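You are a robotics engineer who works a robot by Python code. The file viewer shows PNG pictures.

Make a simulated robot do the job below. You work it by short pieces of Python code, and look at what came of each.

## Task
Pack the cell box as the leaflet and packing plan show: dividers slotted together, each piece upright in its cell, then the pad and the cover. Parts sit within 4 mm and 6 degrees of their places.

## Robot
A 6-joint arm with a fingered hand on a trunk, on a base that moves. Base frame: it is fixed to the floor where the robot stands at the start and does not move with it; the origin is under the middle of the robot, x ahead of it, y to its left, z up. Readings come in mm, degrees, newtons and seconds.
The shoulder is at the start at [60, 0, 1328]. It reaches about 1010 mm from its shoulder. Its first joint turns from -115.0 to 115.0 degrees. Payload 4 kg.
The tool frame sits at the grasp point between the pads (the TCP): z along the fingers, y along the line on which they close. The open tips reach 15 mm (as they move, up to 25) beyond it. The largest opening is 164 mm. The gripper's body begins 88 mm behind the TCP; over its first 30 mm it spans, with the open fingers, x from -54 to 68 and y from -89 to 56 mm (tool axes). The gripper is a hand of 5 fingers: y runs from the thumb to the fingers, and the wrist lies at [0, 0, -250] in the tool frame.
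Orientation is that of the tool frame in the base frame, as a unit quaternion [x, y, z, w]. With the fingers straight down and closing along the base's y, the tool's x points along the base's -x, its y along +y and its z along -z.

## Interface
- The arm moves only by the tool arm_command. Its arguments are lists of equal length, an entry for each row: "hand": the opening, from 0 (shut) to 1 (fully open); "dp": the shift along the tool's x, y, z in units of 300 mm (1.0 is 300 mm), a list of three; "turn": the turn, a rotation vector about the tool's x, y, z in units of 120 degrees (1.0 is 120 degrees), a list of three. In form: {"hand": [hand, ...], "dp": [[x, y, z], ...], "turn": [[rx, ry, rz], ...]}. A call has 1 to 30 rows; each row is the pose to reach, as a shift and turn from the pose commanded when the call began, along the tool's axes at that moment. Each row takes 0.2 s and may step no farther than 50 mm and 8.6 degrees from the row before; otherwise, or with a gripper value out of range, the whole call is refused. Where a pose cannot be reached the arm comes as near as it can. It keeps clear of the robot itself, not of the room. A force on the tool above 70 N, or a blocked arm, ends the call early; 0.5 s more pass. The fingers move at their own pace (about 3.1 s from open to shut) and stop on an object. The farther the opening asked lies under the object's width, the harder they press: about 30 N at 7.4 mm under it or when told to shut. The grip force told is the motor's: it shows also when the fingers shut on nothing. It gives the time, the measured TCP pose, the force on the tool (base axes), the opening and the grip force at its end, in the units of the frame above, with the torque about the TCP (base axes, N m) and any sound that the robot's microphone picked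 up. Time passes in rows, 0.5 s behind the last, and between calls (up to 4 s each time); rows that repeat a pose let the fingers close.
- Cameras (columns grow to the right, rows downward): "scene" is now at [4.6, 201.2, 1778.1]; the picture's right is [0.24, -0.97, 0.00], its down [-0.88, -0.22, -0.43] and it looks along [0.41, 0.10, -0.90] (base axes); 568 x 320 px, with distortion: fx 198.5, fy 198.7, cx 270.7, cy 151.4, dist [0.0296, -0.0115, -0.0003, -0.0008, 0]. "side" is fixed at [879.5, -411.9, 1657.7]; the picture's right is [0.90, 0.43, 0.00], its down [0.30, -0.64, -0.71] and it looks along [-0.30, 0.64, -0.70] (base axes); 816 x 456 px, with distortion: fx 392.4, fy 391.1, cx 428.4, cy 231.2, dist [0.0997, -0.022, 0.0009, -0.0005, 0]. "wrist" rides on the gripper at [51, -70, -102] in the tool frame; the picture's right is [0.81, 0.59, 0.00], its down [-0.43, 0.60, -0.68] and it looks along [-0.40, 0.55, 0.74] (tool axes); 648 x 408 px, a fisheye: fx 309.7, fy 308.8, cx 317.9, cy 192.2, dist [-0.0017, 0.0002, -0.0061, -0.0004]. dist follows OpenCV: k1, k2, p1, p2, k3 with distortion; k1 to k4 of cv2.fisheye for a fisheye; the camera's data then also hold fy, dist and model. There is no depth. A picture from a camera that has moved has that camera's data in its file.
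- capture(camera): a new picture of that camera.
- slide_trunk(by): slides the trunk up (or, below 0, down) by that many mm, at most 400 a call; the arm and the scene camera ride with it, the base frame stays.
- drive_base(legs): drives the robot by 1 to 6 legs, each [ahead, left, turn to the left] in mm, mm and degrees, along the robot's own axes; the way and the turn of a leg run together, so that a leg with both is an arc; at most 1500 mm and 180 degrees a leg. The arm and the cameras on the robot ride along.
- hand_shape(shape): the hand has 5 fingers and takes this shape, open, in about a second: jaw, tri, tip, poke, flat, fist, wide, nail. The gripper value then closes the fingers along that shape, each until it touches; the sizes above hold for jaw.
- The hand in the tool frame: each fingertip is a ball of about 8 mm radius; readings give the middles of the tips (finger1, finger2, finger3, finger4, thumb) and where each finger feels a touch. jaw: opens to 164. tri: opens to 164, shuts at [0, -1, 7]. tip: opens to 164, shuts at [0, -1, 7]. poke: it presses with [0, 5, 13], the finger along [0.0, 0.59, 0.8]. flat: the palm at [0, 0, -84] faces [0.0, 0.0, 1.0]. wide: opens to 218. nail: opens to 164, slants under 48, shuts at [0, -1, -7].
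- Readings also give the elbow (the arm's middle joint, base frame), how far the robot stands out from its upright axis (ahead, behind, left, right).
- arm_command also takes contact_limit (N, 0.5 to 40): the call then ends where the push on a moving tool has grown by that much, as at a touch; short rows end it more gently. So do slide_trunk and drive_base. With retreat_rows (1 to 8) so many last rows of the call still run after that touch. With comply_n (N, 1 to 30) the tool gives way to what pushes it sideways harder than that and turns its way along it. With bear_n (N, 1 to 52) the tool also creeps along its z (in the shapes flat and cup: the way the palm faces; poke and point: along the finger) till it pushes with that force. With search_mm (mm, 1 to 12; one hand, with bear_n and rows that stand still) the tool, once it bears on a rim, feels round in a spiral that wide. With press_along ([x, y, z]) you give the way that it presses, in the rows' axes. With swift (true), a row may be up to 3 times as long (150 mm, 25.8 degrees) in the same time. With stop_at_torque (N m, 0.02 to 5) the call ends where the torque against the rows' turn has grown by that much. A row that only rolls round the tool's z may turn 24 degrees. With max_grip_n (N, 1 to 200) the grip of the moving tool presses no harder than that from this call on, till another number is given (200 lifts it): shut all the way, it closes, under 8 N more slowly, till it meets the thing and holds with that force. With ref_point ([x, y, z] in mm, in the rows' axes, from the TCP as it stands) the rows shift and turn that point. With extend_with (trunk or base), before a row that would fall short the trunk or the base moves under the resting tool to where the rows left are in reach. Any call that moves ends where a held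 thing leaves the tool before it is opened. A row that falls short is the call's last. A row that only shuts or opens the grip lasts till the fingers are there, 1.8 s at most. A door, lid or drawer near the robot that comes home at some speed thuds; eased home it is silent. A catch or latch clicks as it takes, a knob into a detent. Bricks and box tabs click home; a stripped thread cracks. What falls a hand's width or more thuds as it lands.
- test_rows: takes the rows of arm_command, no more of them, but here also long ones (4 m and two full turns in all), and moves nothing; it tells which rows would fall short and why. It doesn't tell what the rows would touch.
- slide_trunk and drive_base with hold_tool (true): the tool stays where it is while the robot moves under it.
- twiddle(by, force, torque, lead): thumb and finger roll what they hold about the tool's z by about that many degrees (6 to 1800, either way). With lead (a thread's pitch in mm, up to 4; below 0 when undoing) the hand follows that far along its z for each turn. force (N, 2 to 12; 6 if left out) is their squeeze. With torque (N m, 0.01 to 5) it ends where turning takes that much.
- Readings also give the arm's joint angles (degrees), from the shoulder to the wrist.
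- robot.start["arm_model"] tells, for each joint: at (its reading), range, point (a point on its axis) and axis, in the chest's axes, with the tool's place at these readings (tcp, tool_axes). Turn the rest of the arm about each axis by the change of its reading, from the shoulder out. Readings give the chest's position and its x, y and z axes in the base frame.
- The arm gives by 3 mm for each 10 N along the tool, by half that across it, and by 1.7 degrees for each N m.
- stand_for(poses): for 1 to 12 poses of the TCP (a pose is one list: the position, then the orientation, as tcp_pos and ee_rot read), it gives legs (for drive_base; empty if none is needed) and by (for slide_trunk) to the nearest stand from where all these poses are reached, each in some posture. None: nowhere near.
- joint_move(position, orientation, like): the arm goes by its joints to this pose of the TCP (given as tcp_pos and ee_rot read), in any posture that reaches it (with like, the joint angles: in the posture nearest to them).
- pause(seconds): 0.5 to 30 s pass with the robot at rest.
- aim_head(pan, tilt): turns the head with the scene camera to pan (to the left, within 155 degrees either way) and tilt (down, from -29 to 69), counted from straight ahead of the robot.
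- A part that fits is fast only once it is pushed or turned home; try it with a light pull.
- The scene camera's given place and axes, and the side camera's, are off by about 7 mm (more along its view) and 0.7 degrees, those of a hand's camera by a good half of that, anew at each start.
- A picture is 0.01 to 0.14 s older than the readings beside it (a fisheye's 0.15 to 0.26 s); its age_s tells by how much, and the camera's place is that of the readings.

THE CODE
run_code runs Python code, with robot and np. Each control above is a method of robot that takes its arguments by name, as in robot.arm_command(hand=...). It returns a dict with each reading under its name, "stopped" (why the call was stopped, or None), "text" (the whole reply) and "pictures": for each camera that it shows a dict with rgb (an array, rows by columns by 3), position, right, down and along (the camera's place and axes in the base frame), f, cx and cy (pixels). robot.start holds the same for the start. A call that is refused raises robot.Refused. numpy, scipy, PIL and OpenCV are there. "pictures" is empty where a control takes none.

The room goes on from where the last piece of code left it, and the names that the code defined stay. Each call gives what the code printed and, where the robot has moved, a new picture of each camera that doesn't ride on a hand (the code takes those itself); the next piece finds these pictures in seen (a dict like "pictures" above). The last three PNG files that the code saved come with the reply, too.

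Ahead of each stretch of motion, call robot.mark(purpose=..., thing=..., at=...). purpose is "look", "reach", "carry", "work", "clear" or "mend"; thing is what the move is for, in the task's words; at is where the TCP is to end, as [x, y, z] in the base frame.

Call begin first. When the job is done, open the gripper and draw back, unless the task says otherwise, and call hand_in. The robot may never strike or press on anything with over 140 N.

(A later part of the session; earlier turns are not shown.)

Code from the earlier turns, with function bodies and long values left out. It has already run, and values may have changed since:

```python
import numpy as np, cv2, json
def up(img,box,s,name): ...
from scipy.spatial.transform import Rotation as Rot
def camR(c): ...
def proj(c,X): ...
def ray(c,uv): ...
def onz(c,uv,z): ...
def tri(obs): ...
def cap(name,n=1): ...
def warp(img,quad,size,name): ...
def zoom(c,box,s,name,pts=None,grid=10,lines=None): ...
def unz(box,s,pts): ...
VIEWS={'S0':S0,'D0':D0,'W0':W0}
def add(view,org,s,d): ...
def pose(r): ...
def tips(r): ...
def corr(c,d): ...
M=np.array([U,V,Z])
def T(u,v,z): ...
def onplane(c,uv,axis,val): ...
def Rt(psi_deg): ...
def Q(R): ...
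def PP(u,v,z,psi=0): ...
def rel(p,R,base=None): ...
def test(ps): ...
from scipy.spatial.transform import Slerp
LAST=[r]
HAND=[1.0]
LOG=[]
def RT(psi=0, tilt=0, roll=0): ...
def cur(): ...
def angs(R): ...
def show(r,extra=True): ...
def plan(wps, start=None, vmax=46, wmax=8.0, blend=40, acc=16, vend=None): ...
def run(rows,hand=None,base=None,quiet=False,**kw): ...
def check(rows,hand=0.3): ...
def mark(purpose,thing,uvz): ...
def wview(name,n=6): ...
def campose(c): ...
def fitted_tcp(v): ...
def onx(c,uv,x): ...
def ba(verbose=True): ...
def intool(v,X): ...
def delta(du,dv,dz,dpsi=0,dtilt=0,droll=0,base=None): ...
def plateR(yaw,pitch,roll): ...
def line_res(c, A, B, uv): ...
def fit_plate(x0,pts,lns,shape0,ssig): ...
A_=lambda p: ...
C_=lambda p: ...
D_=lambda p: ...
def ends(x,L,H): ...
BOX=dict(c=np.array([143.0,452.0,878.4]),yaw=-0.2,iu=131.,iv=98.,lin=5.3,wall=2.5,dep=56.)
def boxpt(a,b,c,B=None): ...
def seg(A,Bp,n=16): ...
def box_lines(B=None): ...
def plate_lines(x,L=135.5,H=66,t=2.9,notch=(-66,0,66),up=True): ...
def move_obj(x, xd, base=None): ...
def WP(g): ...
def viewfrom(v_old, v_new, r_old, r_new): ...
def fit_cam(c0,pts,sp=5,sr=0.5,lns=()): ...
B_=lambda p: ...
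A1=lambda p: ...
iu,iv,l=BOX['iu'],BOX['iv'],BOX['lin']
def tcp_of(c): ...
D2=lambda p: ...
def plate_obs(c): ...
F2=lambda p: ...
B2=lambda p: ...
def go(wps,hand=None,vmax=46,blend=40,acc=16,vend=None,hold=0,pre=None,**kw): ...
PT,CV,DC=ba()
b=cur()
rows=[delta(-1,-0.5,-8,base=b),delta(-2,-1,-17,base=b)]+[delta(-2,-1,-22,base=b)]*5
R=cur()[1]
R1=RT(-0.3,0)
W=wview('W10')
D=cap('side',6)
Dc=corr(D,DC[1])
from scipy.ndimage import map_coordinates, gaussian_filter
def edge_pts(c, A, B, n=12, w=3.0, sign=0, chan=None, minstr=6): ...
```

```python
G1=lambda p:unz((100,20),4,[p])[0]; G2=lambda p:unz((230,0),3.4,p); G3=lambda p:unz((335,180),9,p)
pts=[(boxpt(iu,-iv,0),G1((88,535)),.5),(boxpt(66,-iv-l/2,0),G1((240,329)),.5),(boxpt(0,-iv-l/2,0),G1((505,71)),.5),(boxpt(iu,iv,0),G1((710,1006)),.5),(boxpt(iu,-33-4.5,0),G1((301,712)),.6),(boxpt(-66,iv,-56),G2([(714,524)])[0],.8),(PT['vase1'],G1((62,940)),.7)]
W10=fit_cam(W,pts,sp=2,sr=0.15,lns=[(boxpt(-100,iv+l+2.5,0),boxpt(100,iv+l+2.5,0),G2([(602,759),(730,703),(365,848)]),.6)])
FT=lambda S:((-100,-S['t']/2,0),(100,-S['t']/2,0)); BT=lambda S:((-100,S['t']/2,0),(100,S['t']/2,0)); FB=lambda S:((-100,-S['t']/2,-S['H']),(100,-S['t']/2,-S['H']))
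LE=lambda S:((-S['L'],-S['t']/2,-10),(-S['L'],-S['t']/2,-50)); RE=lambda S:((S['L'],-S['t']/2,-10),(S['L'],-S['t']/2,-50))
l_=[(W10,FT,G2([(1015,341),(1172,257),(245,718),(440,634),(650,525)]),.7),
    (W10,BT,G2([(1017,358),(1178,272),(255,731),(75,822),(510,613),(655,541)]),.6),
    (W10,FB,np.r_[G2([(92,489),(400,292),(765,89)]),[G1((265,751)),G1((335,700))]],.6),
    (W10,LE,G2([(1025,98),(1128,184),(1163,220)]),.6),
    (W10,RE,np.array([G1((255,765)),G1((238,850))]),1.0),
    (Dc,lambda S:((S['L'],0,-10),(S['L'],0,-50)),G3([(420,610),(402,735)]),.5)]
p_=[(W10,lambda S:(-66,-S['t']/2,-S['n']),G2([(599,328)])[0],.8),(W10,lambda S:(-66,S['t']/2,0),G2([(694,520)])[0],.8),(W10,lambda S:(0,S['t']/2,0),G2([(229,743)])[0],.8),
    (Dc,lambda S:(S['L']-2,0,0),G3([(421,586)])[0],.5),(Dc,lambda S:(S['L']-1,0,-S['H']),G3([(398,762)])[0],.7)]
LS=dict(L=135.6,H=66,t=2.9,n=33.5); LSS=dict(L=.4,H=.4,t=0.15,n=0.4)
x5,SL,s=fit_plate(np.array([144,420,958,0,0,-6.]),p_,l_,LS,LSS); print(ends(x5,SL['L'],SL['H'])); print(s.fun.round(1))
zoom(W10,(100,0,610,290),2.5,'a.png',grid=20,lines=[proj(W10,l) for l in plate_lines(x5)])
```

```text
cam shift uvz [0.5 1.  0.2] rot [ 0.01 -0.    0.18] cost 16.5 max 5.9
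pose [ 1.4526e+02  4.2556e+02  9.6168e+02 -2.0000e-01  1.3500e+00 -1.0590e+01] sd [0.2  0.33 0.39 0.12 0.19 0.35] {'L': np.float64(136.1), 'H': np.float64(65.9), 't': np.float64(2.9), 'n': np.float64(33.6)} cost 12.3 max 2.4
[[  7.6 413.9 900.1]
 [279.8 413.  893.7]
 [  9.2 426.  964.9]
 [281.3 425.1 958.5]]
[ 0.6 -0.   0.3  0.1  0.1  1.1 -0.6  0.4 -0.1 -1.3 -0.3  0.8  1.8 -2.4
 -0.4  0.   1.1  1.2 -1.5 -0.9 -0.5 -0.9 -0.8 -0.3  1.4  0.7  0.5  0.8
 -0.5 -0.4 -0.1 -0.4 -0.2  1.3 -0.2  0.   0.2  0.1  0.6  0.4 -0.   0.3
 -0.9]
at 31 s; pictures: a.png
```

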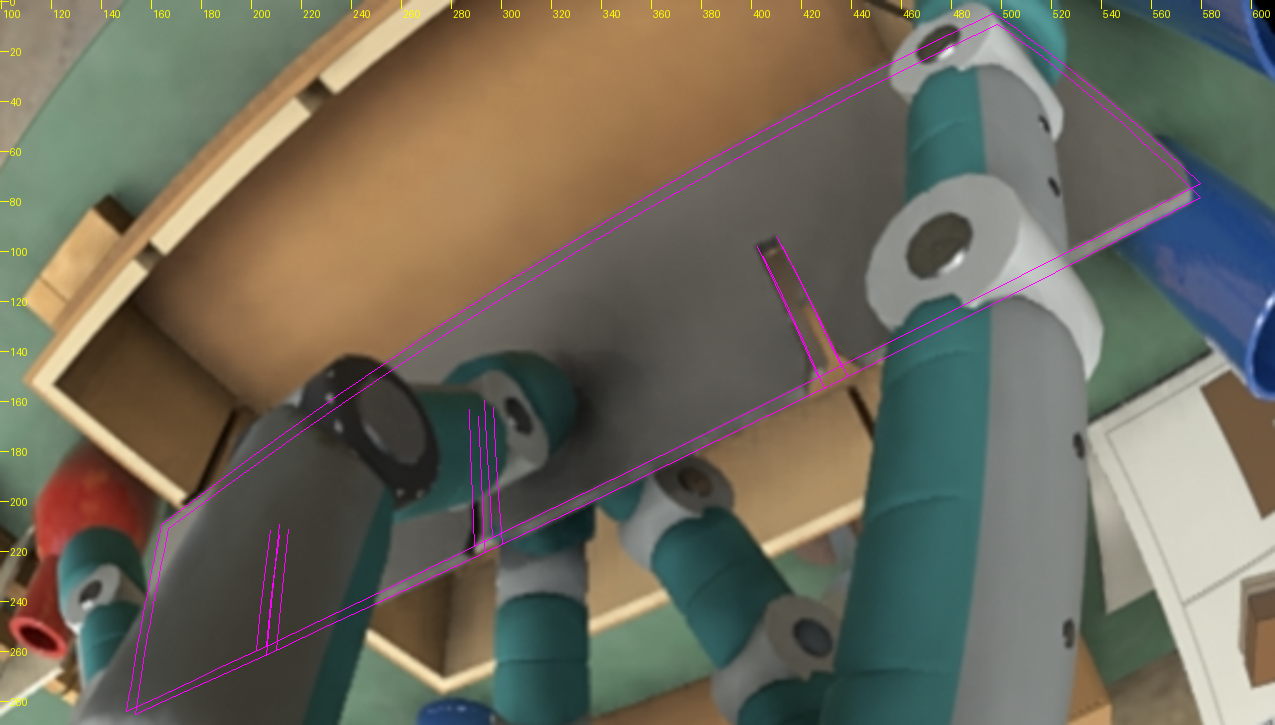

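```python
def from_bottom(bu,bv,bz,yaw,pitch,roll,H=66):
    c=T(bu,bv,bz)+plateR(yaw,pitch,roll)@np.array([0,0,H]); return np.r_[M@c,yaw,pitch,roll]
b=cur()
g=move_obj(x5,from_bottom(144.3,419.2,884,-0.2,0,-10.6))
print((M@g[0]).round(1),angs(g[1]).round(2))
rows=plan([WP(g)],acc=4,vend=3)+[delta(0,0,-d,base=g) for d in [2,4,6,8,10,11.5,11.5]]
r=run(rows,hand=0,contact_limit=5)
W=wview('W11'); zoom(W,(0,0,648,408),2,'c.png',grid=50,lines=[proj(W,l) for l in box_lines()])
D=cap('side',6); Dc=corr(D,DC[1])
zoom(Dc,(335,180,425,290),9,'b.png')
```

```text
[128.6 423.5 939. ] [-0.24 -1.37 -0.25]
t 33.0 uvz [127.5 424.8 930.2] psi,tilt,roll [-0.14 -1.11 -0.31] F [-0.6  0.1  1.6] Tq [0.02 0.03 0.  ] w 0.0 g 19.8 stop stopped in row 10: the force on the tool changed by as much as was asked; the commanded pose now lies on the row's line, as far along as the tool got
    fingertips: [[96.5, -31.8, 1.8], [6.2, 7.9, 8.1], [-4.9, 8.2, 8.2], [-99.8, -32.8, 0.4], [-0.1, -4.7, 4.8]]
    touch: [-, [4.1, 5.3, 6.4], [-3.1, 4.9, 7.5], -, [-0.1, 1.1, 5.1]]
    joint angles: [-35.3, 41.2, 0.0, 126.1, -4.8, 12.1, -6.9]
    joints allow a turn about the tool's z of: [180.0, -170.0]
    stopped in row 10: the force on the tool changed by as much as was asked; the commanded pose now lies on the row's line, as far along as the tool got
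W11 cam in tool [  50.74  -70.33 -101.69] rot diff [ 0.05 -0.02 -0.09]
at 33 s; pictures: scene, side, c.png, b.png
```

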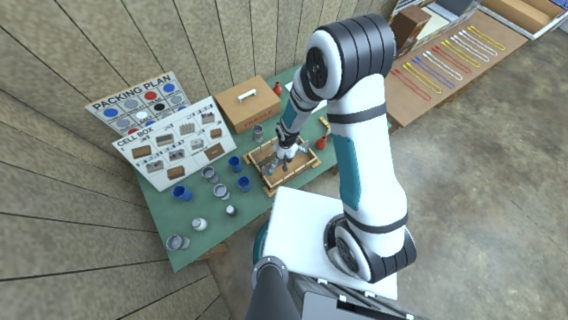

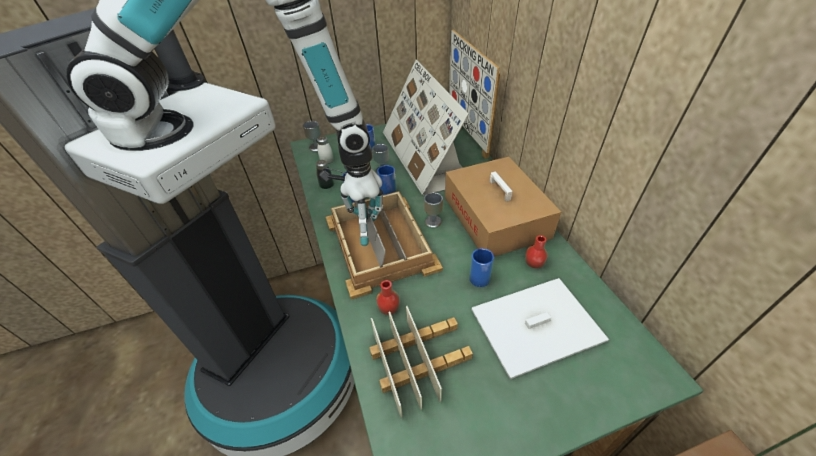

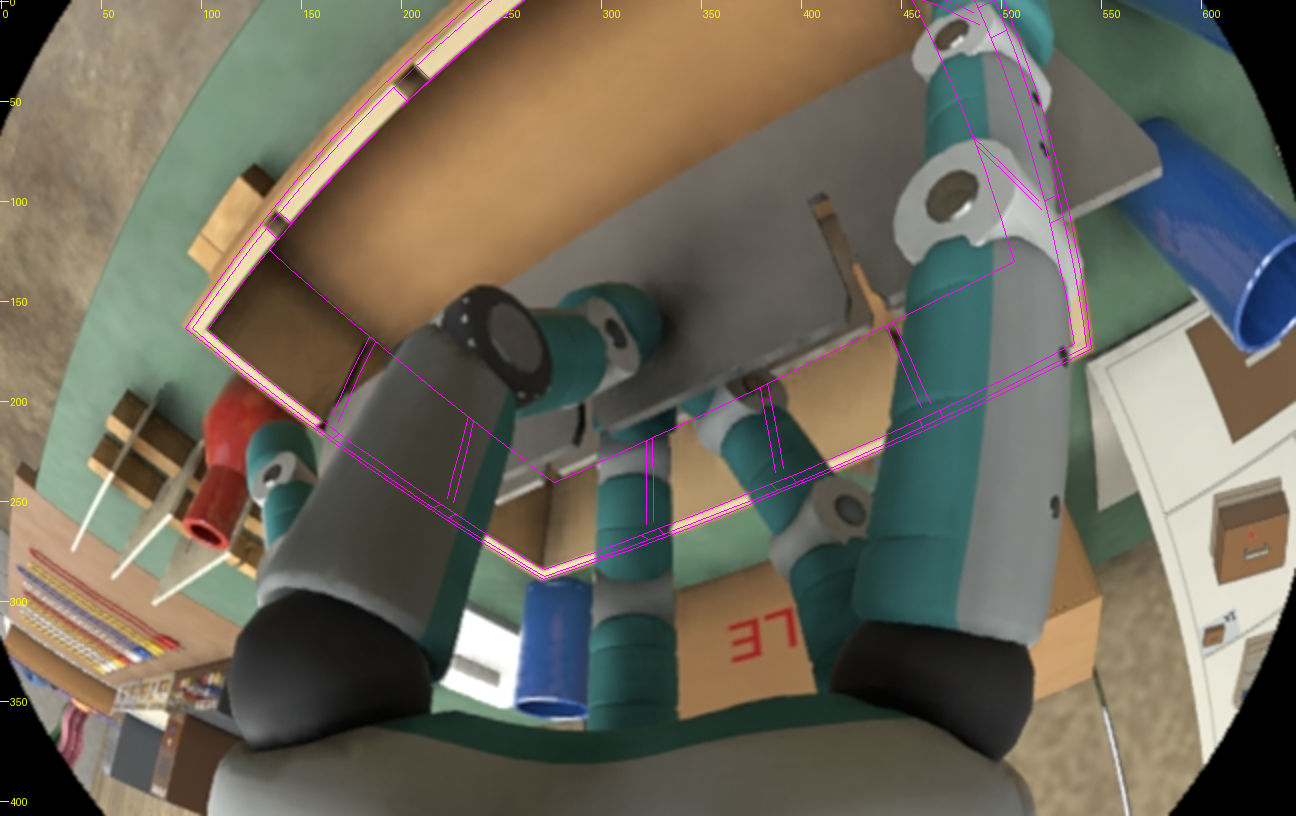

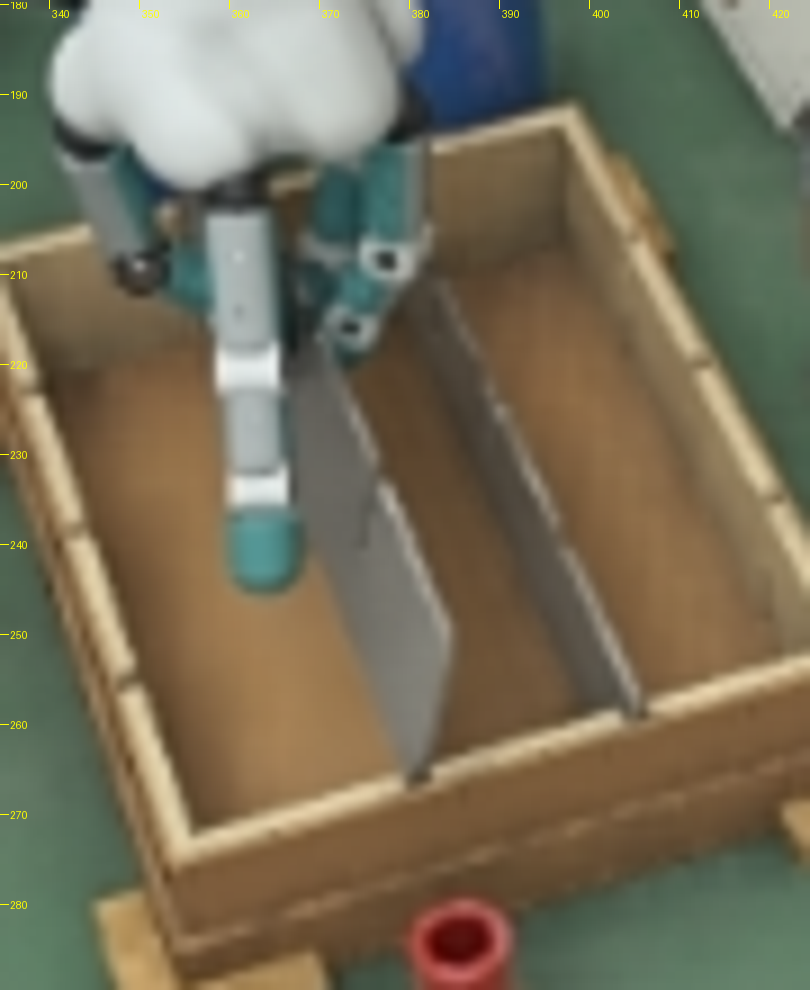

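```python
zoom(W,(80,20,300,300),4,'b.png',grid=20)
zoom(W,(230,0,610,260),3.4,'a.png',grid=20)
```

```text
at 33 s; pictures: b.png, a.png
```

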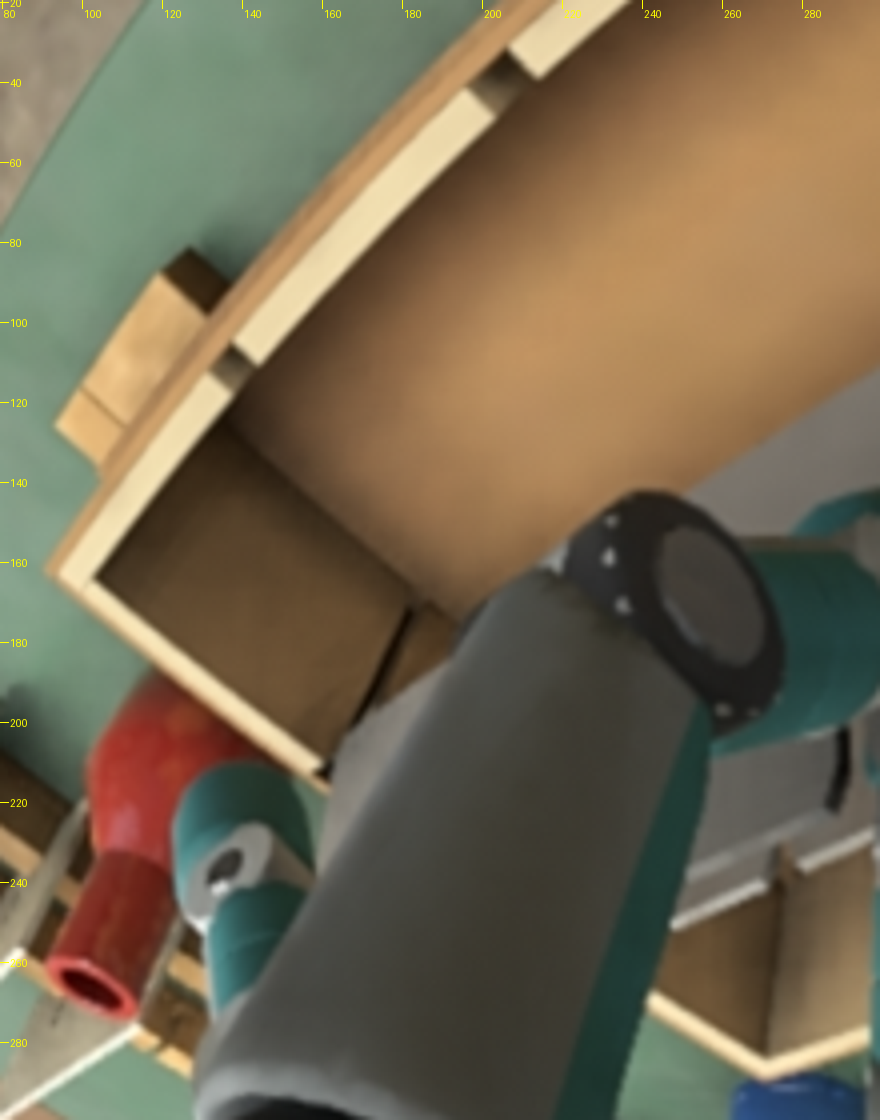

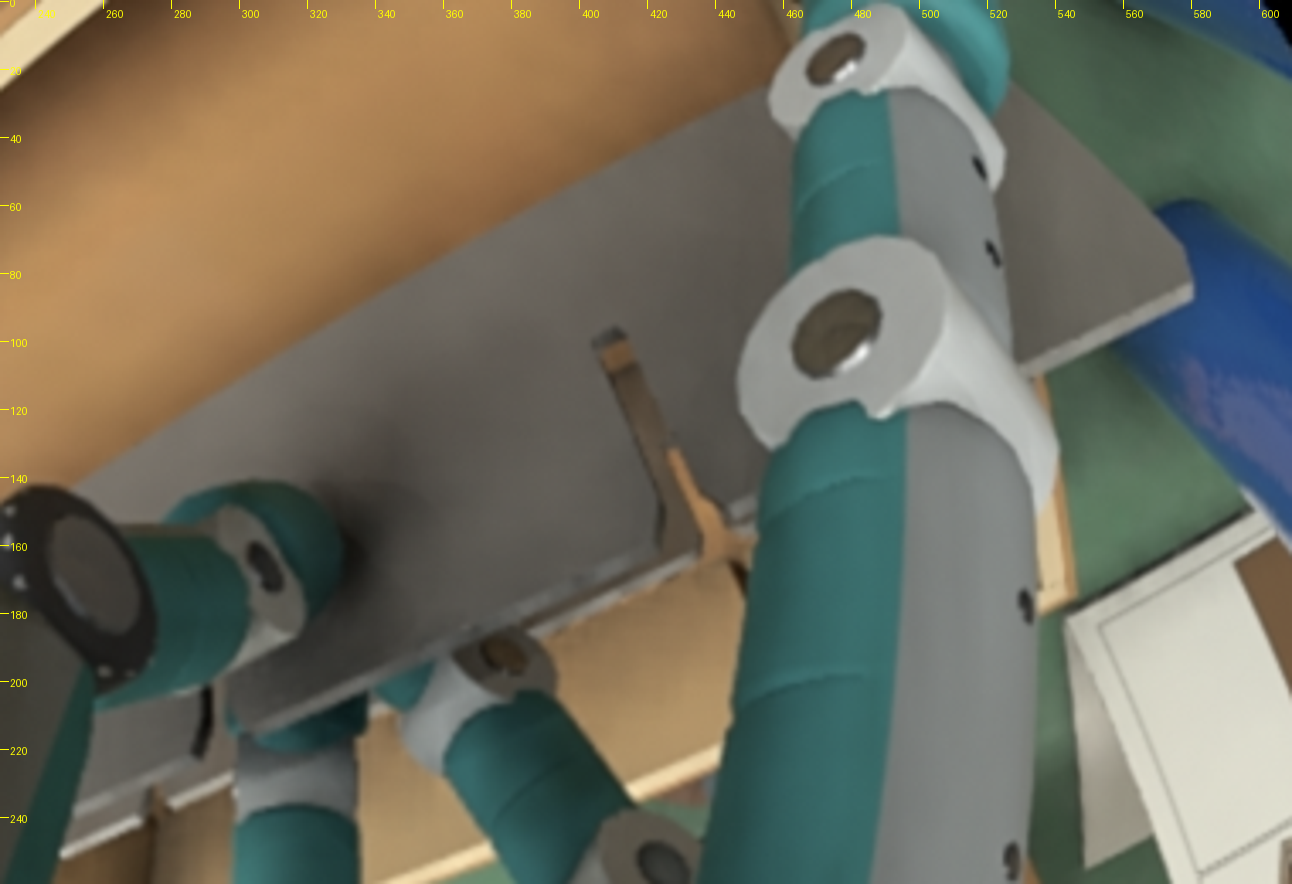

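```python
G1=lambda p:unz((80,20),4,[p])[0]
pts=[(boxpt(iu,-iv,0),G1((96,578)),.5),(boxpt(66,-iv-l/2,0),G1((233,368)),.5),(boxpt(0,-iv-l/2,0),G1((504,82)),.5),(boxpt(iu,iv,0),G1((766,1058)),.5),(boxpt(iu,-33-4.5,0),G1((326,762)),.6),(boxpt(-iu-l,iv+l,0),G2([(1066,594)])[0],.5),(PT['vase1'],G1((93,987)),.7),(boxpt(66,33,9),G1((783,875)),1)]
W11=fit_cam(W,pts,sp=2,sr=0.15)
l_=[(W11,FT,G2([(1020,362),(1187,283),(252,724),(440,638),(655,537)]),.7),
    (W11,BT,G2([(1028,377),(1193,298),(262,737),(75,823)]),.6),
    (W11,FB,np.r_[G2([(75,485),(400,283),(760,89)]),[G1((365,722)),G1((450,660))]],.6),
    (W11,LE,G2([(1012,86),(1155,216),(1180,243)]),.6),
    (W11,RE,np.array([G1((334,765)),G1((323,850))]),1.0),
    (Dc,lambda S:((S['L'],0,-10),(S['L'],0,-50)),G3([(447,660),(424,755)]),.5)]
p_=[(W11,lambda S:(-66,-S['t']/2,-S['n']),G2([(606,333)])[0],.8),(W11,lambda S:(0,S['t']/2,0),G2([(233,748)])[0],.8),
    (Dc,lambda S:(S['L']-2,0,0),G3([(450,632)])[0],.5)]
x6,SL,s=fit_plate(np.array([144,430,940,0,0,-12.]),p_,l_,LS,LSS); print(ends(x6,SL['L'],SL['H'])); print(s.fun.round(1))
print([(M@boxpt(s*(iu+l),-33,0)).round(1) for s in(-1,1)])
```

```text
cam shift uvz [ 0.2  0.3 -0.5] rot [0.03 0.01 0.18] cost 6.8 max 1.7
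pose [ 1.4390e+02  4.3297e+02  9.3925e+02 -3.5000e-01  1.5700e+00 -1.2630e+01] sd [0.25 0.32 0.37 0.13 0.19 0.36] {'L': np.float64(135.6), 'H': np.float64(66.2), 't': np.float64(3.0), 'n': np.float64(33.4)} cost 4.9 max 1.6
[[  6.5 419.3 878.4]
 [277.6 417.7 871. ]
 [  8.4 433.8 943. ]
 [279.4 432.1 935.5]]
[ 0.3 -0.5 -0.   0.5 -0.3  0.1  0.5 -0.6  0.7  0.5  0.6  0.2 -0.8 -0.4
 -1.6  0.8  0.  -0.   0.2 -0.2 -1.   0.6  0.3 -0.1  1.  -0.1  0.8 -0.1
  0.4  0.6 -0.2 -0.   0.3 -0.1 -0.1  0.3 -0.1]
[array([  7.9, 419.6, 879.5]), array([280.5, 418.6, 879.5])]
at 33 s; pictures: none, as the robot has not moved
```

```python
b=cur()
g1=delta(2.3,0.3,0,base=b)
g2=move_obj(x6,from_bottom(144.4,419.0,871.5,-0.2,0,-12.6))
print((M@g2[0]).round(1),angs(g2[1]).round(2))
def lerp(a,b,t): return (a[0]+(b[0]-a[0])*t,Slerp([0,1],Rot.from_matrix([a[1],b[1]]))(t).as_matrix())
rows=[g1,g1,lerp(g1,g2,.4),lerp(g1,g2,.75),g2]+[delta(0,-dv,-dz,base=g2) for dv,dz in [(3,0.5),(6,1),(9,2),(11,4),(11.6,7),(11.6,11),(11.6,15),(11.6,20),(11.6,25),(11.6,30),(11.6,35),(11.6,39),(11.6,42),(11.6,44),(11.6,46),(11.6,47.5),(11.6,49)]]
r=run(rows,hand=0,contact_limit=7)
W=wview('W12'); zoom(W,(0,0,648,408),2,'c.png',grid=50,lines=[proj(W,l) for l in box_lines()+plate_lines(np.array([144.3,419.1,889.5,-.2,0,0]))])
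D=cap('side',6); Dc=corr(D,DC[1])
zoom(Dc,(335,180,425,290),9,'b.png')
```

```text
[128.3 425.1 926.4] [ 0.01 -2.68 -0.34]
t 37.9 uvz [127.1 414.3 879.1] psi,tilt,roll [-0.03 -3.11 -0.24] F [1.6 4.1 4. ] Tq [ 0.08  0.   -0.01] w 0.0 g 20.4 stop None
    fingertips: [[96.5, -31.8, 1.8], [4.8, 8.8, 7.8], [-5.9, 9.2, 7.8], [-99.8, -32.8, 0.4], [-0.1, -4.7, 4.8]]
    touch: [-, [3.2, 6.1, 8.7], [-3.5, 6.1, 8.2], -, [-0.3, 1.7, 4.2]]
    joint angles: [-36.3, 49.5, 0.0, 124.3, -28.8, 6.1, 18.0]
    joints allow a turn about the tool's z of: [160.0, -190.0]
W12 cam in tool [  50.25  -71.2  -100.37] rot diff [-0.03 -0.   -0.08]
at 38 s; pictures: scene, side, c.png, b.png
```

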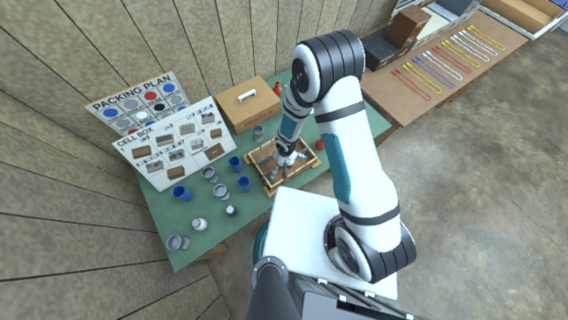

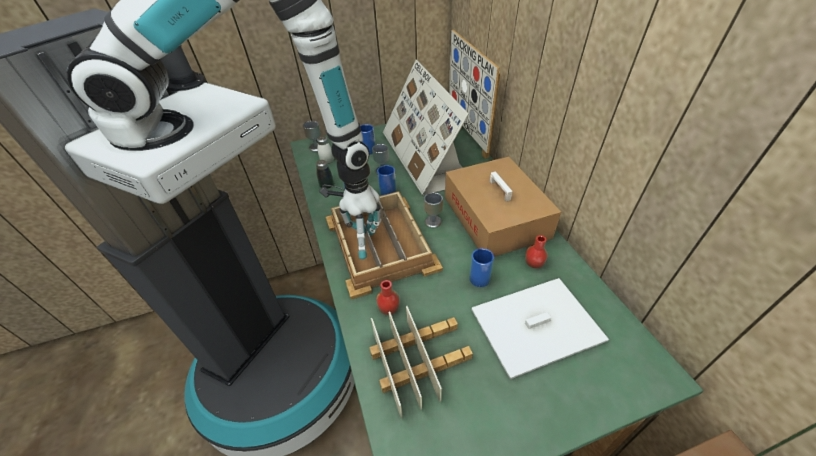

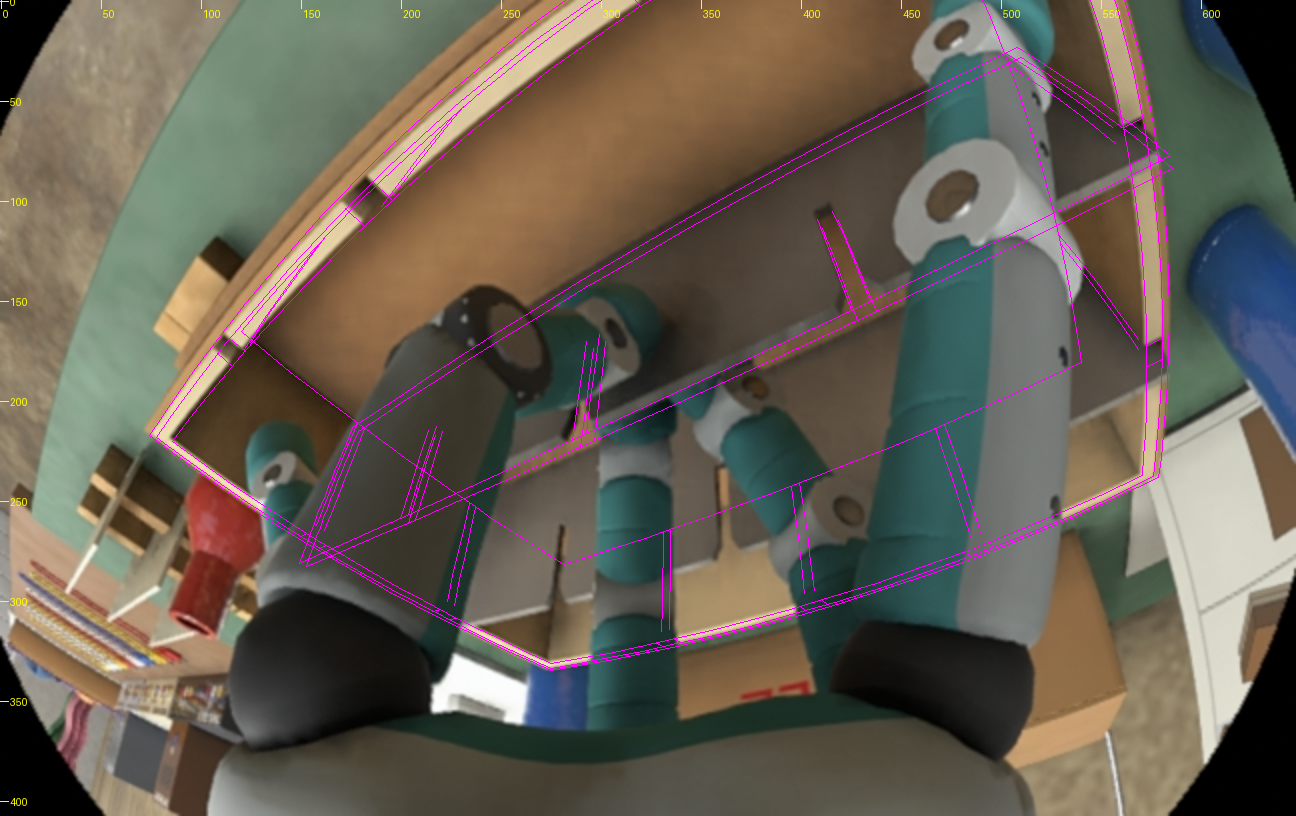

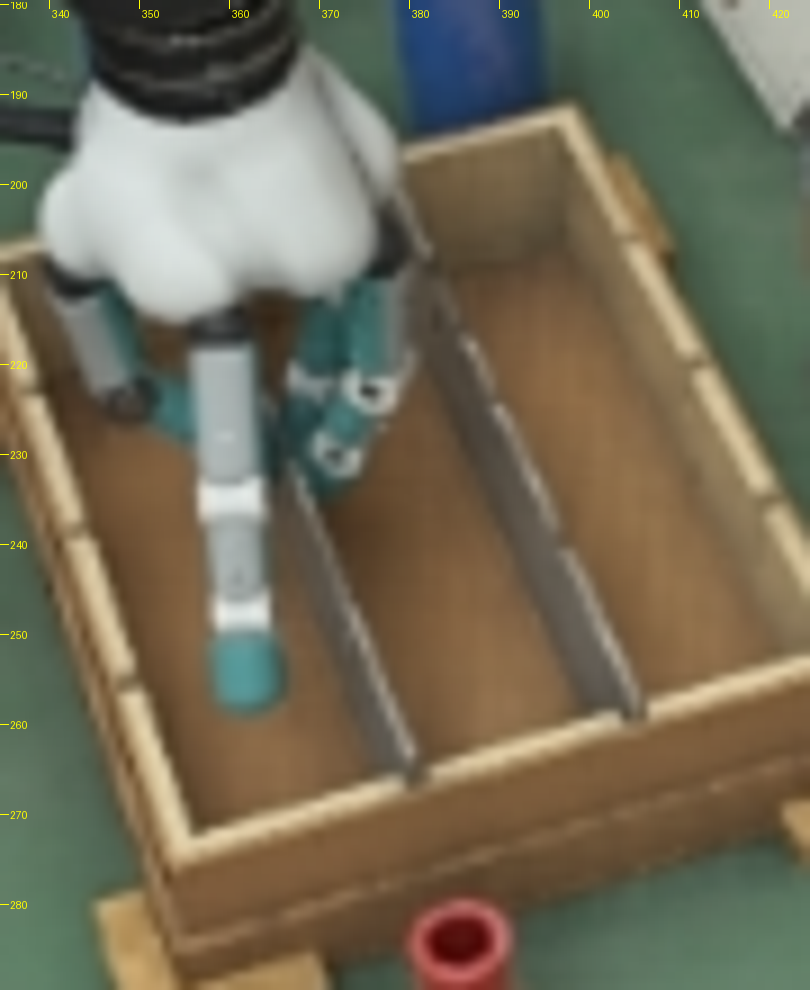

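```python
mark('clear','long divider',(127,418,930))
g=delta(0.5,3,0.5)
r=run([g,g],hand=[0,24/164])
if 'touch' not in r['text']:
    mark('reach','short divider',(523.5,353.5,886))
    R0=RT(-0.3,0)
    r=go([((128,418,945),RT(0,-2)),((523.5,353.5,945),R0),((523.5,353.5,910),R0)],hand=lambda p,i,n:(24 if i<3 else 18)/164,blend=35,vend=6,hold=1)
    W=wview('W13'); zoom(W,(0,0,648,408),2,'c.png',pts=proj(W,np.array(list(PT.values()))),grid=50)
```

```text
t 39.7 uvz [128.1 416.1 878.1] psi,tilt,roll [-0.02 -3.13  0.12] F [ 0.8  0.2 -1. ] Tq [ 0.01 -0.05  0.05] w 24.2 g 0.1 stop None
    fingertips: [[107.8, -34.2, -5.1], [11.9, 17.1, 6.6], [-11.6, 16.0, 6.1], [-108.6, -35.9, -7.1], [0.4, -20.3, 7.6]]
    touch: [[117.7, -32.1, -2.4], -, -, -, -]
    joint angles: [-36.2, 49.8, 0.0, 123.7, -27.2, 6.6, 16.2]
    joints allow a turn about the tool's z of: [160.0, -190.0]
at 40 s; pictures: scene, side
```

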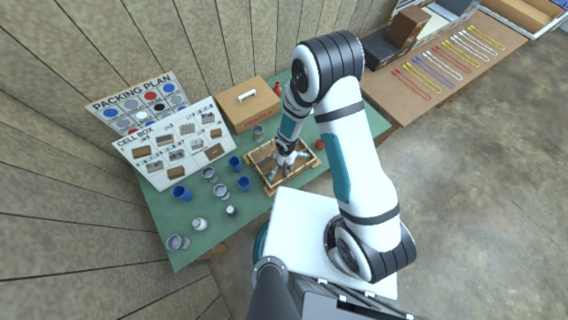

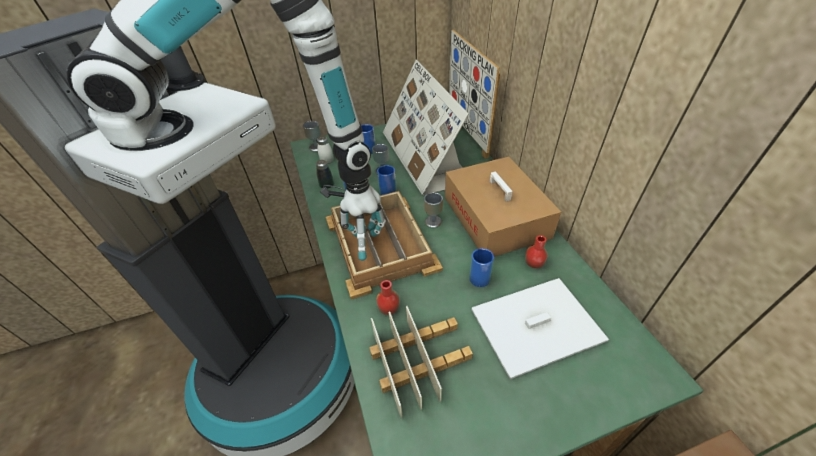

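```python
mark('reach','short divider',(523.5,353.5,886))
R0=RT(-0.3,0)
r=go([((140,418,945),RT(0,-2)),((523.5,353.5,945),R0),((523.5,353.5,910),R0)],hand=lambda p,i,n:(24 if i<3 else 18)/164,blend=35,vend=6,hold=1)
W=wview('W13'); zoom(W,(0,0,648,408),2,'c.png',pts=proj(W,np.array(list(PT.values()))),grid=50)
D=cap('side',6); Dc=corr(D,DC[1])
zoom(Dc,(320,180,450,300),8,'b.png',lines=[proj(Dc,l) for l in box_lines()[:8]+plate_lines(np.array([144.3,419.1,889.5,-.2,0,0]))[:1]+plate_lines(np.array([144.3,485.1,889.5,-.2,0,0]))[:1]])
```

```text
t 43.2 uvz [523.9 348.9 906.5] psi,tilt,roll [-0.13  0.06 -0.47] F [ 0.3  0.1 -0.4] Tq [-0.03  0.   -0.01] w 17.7 g 0.1 stop None
    fingertips: [[108.4, -35.3, -6.2], [9.8, 12.9, 6.5], [-10.1, 14.2, 5.6], [-112.0, -36.0, -9.3], [-0.5, -17.0, 7.2]]
    joint angles: [10.5, 58.2, 0.0, 89.6, 0.9, 31.9, -58.1]
    joints allow a turn about the tool's z of: [230.0, -110.0]
W13 cam in tool [  49.77  -70.36 -102.73] rot diff [-0.06  0.06 -0.12]
at 43 s; pictures: scene, side, c.png, b.png
```

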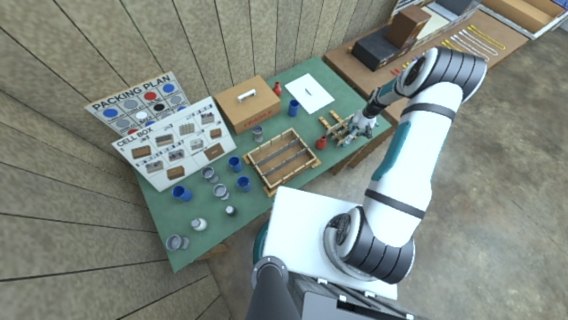

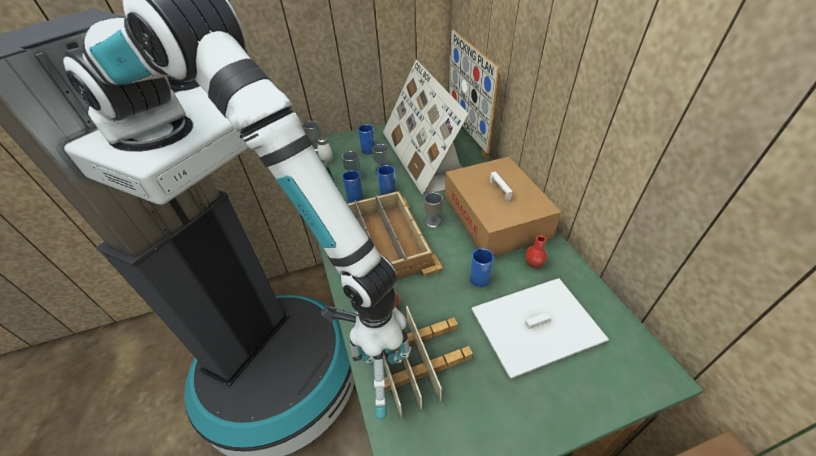

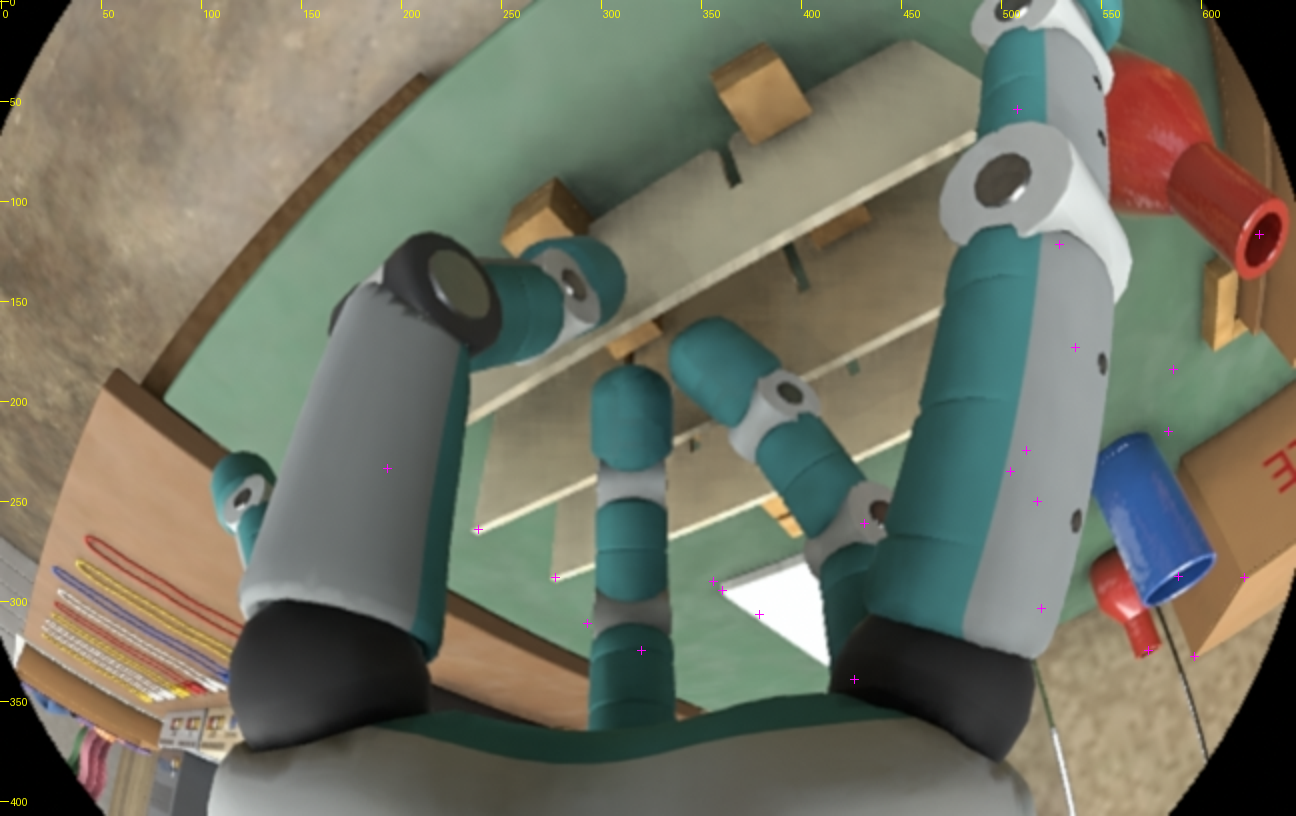

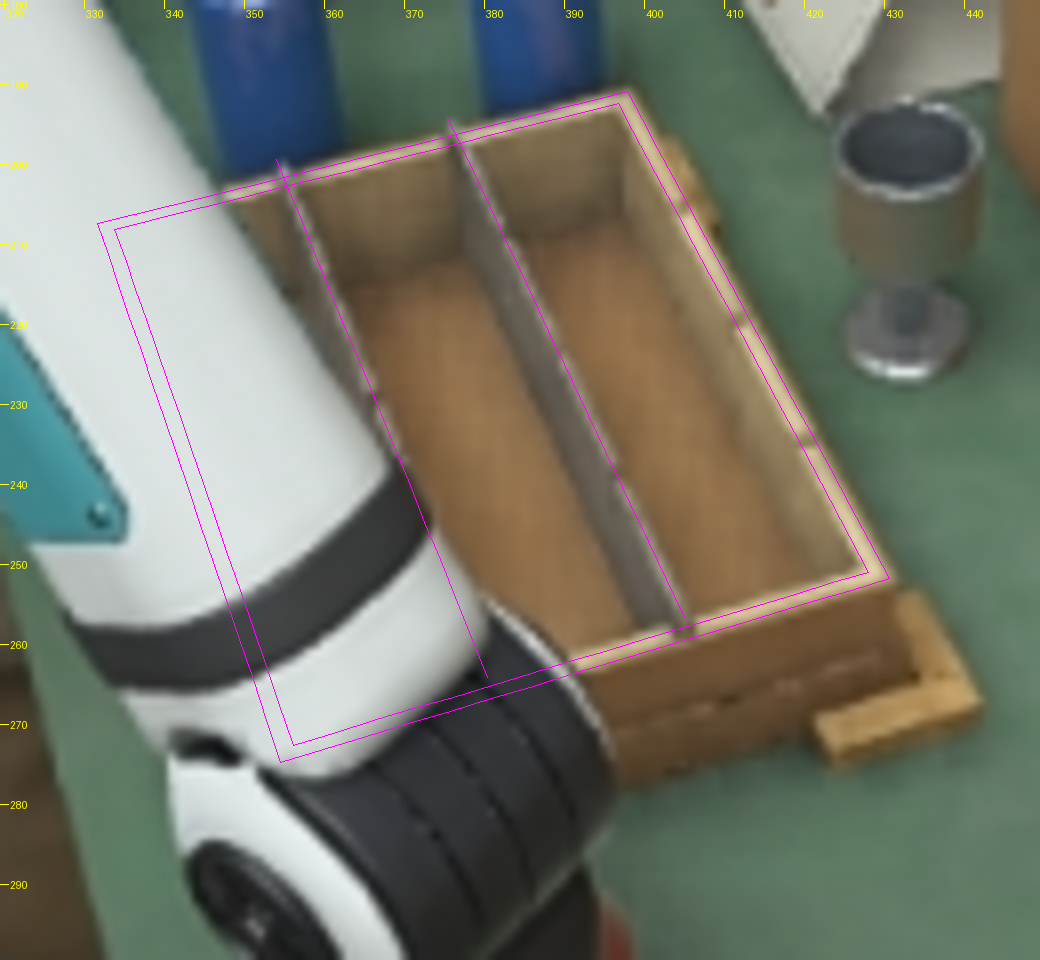

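```python
EST=[pose(LAST[0])]
def cur(): return EST[0]
def run(rows,hand=None,quiet=False,**kw):
    if hand is None: hand=HAND[0]
    hs=list(hand) if np.ndim(hand) else [hand]*len(rows)
    i=0
    while i<len(rows):
        base=EST[0]; ch=rows[i:i+30]; rs=[rel(p,R,base) for p,R in ch]
        r=robot.arm_command(hand=[float(h) for h in hs[i:i+30]],dp=[x[0] for x in rs],turn=[x[1] for x in rs],**kw)
        LAST[0]=r; HAND[0]=hs[min(i+29,len(rows)-1)]; LOG.append({k:v for k,v in r.items() if k!='pictures'})
        m=pose(r)
        if r['stopped']:
            path=[base]+list(ch); cand=[lerp(a,b,t) for a,b in zip(path[:-1],path[1:]) for t in np.linspace(0,1,11)]
            c=min(cand,key=lambda q:np.linalg.norm(q[0]-m[0])+100*Rot.from_matrix(q[1].T@m[1]).magnitude())
            EST[0]=lerp(c,m,0.3) if np.linalg.norm(c[0]-m[0])<4 else m
            break
        EST[0]=lerp(ch[-1],m,0.3 if np.linalg.norm(r['force'])<2 and i+30>=len(rows) else 0.0); i+=30
    if not quiet: show(r); print('    est',(M@EST[0][0]).round(1),angs(EST[0][1]).round(2))
    return r
zoom(W,(220,10,520,300),3.5,'a.png',grid=20)
p,R=campose(VIEWS['W13']); print((M@p).round(1),angs(R).round(2))
```

```text
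[525.  348.5 907.1] [-0.26  0.13 -0.44]
at 43 s; pictures: a.png
```

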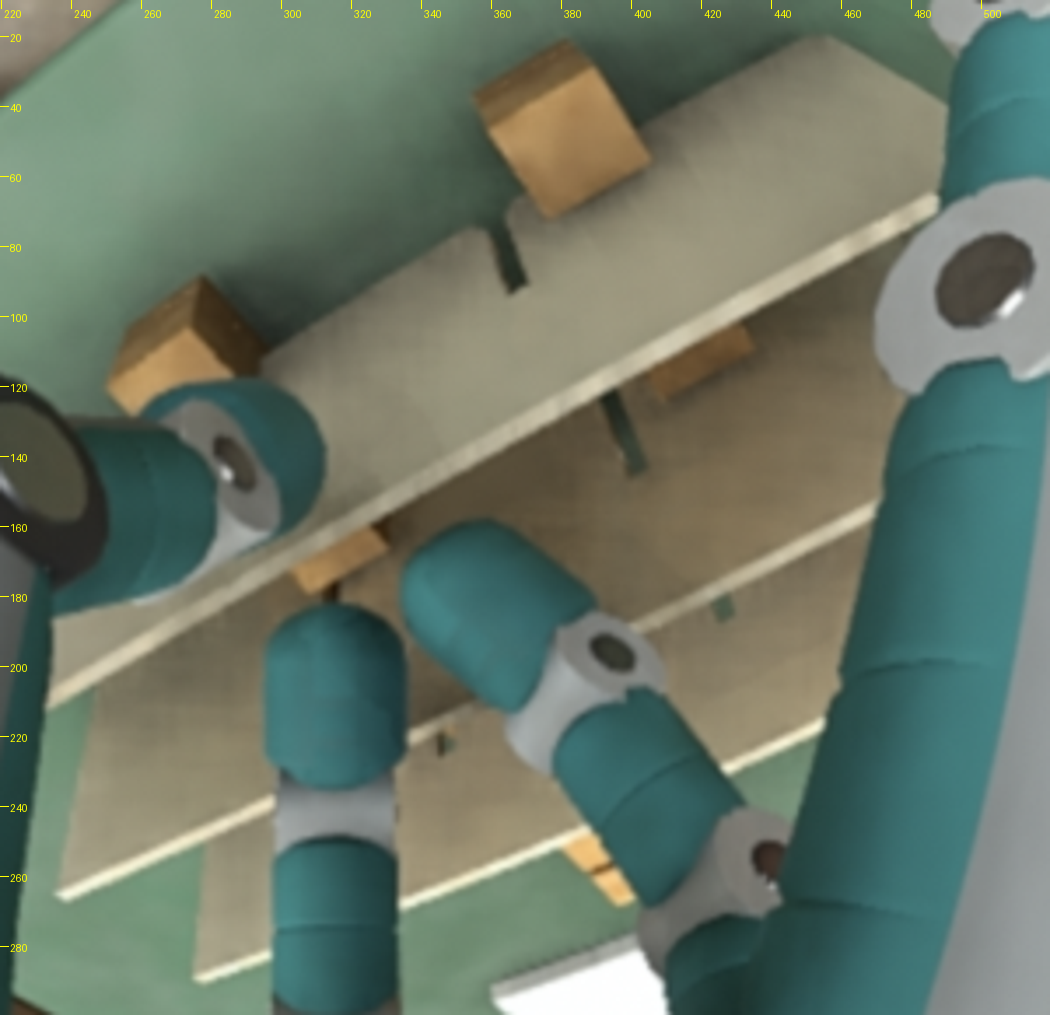

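```python
H1=lambda p:unz((220,10),3.5,p)
pts=[(PT['s2R'],H1([(60,895)])[0],.7),(PT['s3R'],H1([(197,977)])[0],.7),(PT['pFR'],H1([(492,1000)])[0],.7),(PT['vase1'],F2((1262,237)),.7),(PT['tum4'],F2((1178,578)),.7),(PT['cBR'],F2((1192,657)),1)]
W13=fit_cam(W,pts,sp=2,sr=0.15)
SS=dict(L=102.6,H=66,t=2.9,n=32.5); SSS=dict(L=.6,H=.4,t=0.15,n=0.6)
l_=[(W13,FT,H1([(930,193),(600,370),(300,532),(53,691)]),.6),(W13,BT,H1([(938,211),(600,391),(345,535),(50,708)]),.6),(W13,FB,H1([(812,39),(650,122),(460,230),(270,352)]),.6),(W13,LE,H1([(845,46),(945,101)]),.6)]
p_=[(W13,lambda S:(-33,-S['t']/2,-S['n']),H1([(519,291)])[0],.8)]
x7,S7,s=fit_plate(np.array([523.3,351.4,889.7,-.2,0,0]),p_,l_,SS,SSS); print(ends(x7,S7['L'],S7['H']))
p,R=tcp_of(W13); print((M@p).round(1),angs(R).round(2)); print('top middle in tool',((T(*x7[:3])-p)@R).round(1), (M@PT['s1R']).round(1),(M@PT['s1L']).round(1))
```

```text
cam shift uvz [-0.3  0.6 -1.3] rot [ 0.07 -0.07  0.06] cost 1.4 max 0.6
pose [ 5.2286e+02  3.5098e+02  8.9145e+02 -1.3800e+00 -1.4800e+00  5.0000e-01] sd [0.68 1.15 1.85 0.46 0.77 0.42] {'L': np.float64(102.7), 'H': np.float64(66.0), 't': np.float64(2.9), 'n': np.float64(32.3)} cost 6.3 max 3.4
[[422.  354.  822.8]
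 [627.2 349.  828.1]
 [420.3 353.5 888.8]
 [625.5 348.5 894.1]]
[524.6 349.2 905.9] [-0.17  0.1  -0.51]
top middle in tool [ 1.7  1.6 14.5] [625.2 351.1 890. ] [422.5 352.  890.2]
at 43 s; pictures: none, as the robot has not moved
```

```python
b=cur()
rows=[delta(-0.4,1.5,-7,base=b,droll=0.2),delta(-0.8,2.3,-14,base=b,droll=0.4)]+[delta(-0.8,2.3,-18.5,base=b,droll=0.4)]*5
r=run(rows,hand=[18/164,18/164,16/164,14/164,0,0,0],max_grip_n=10)
W=wview('W14'); VIEWS.pop('W14'); zoom(W,(0,0,648,408),2,'c.png',grid=50)
```

```text
t 45.7 uvz [523.2 353.1 889.7] psi,tilt,roll [-0.13  0.47  0.06] F [-0.1 -1.1 -0.1] Tq [ 0.    0.01 -0.01] w 0.0 g 10.4 stop None
    mean force: [-0.44, -0.23, 0.12]
    fingertips: [[103.4, -34.0, -2.4], [4.8, 7.1, 9.2], [-7.7, 7.3, 7.1], [-103.5, -33.3, -3.1], [-0.1, -7.0, 6.9]]
    touch: [-, [2.8, 3.0, 9.2], [-4.0, 3.5, 8.2], -, [-0.3, -2.3, 6.5]]
    joint angles: [9.9, 60.9, 0.0, 87.6, 0.4, 31.8, -57.2]
    joints allow a turn about the tool's z of: [230.0, -110.0]
    est [523.1 351.8 888.5] [-0.13  0.18 -0.03]
W14 cam in tool [  50.91  -69.29 -102.26] rot diff [-0.23 -0.04 -0.21]
at 46 s; pictures: scene, side, c.png
```

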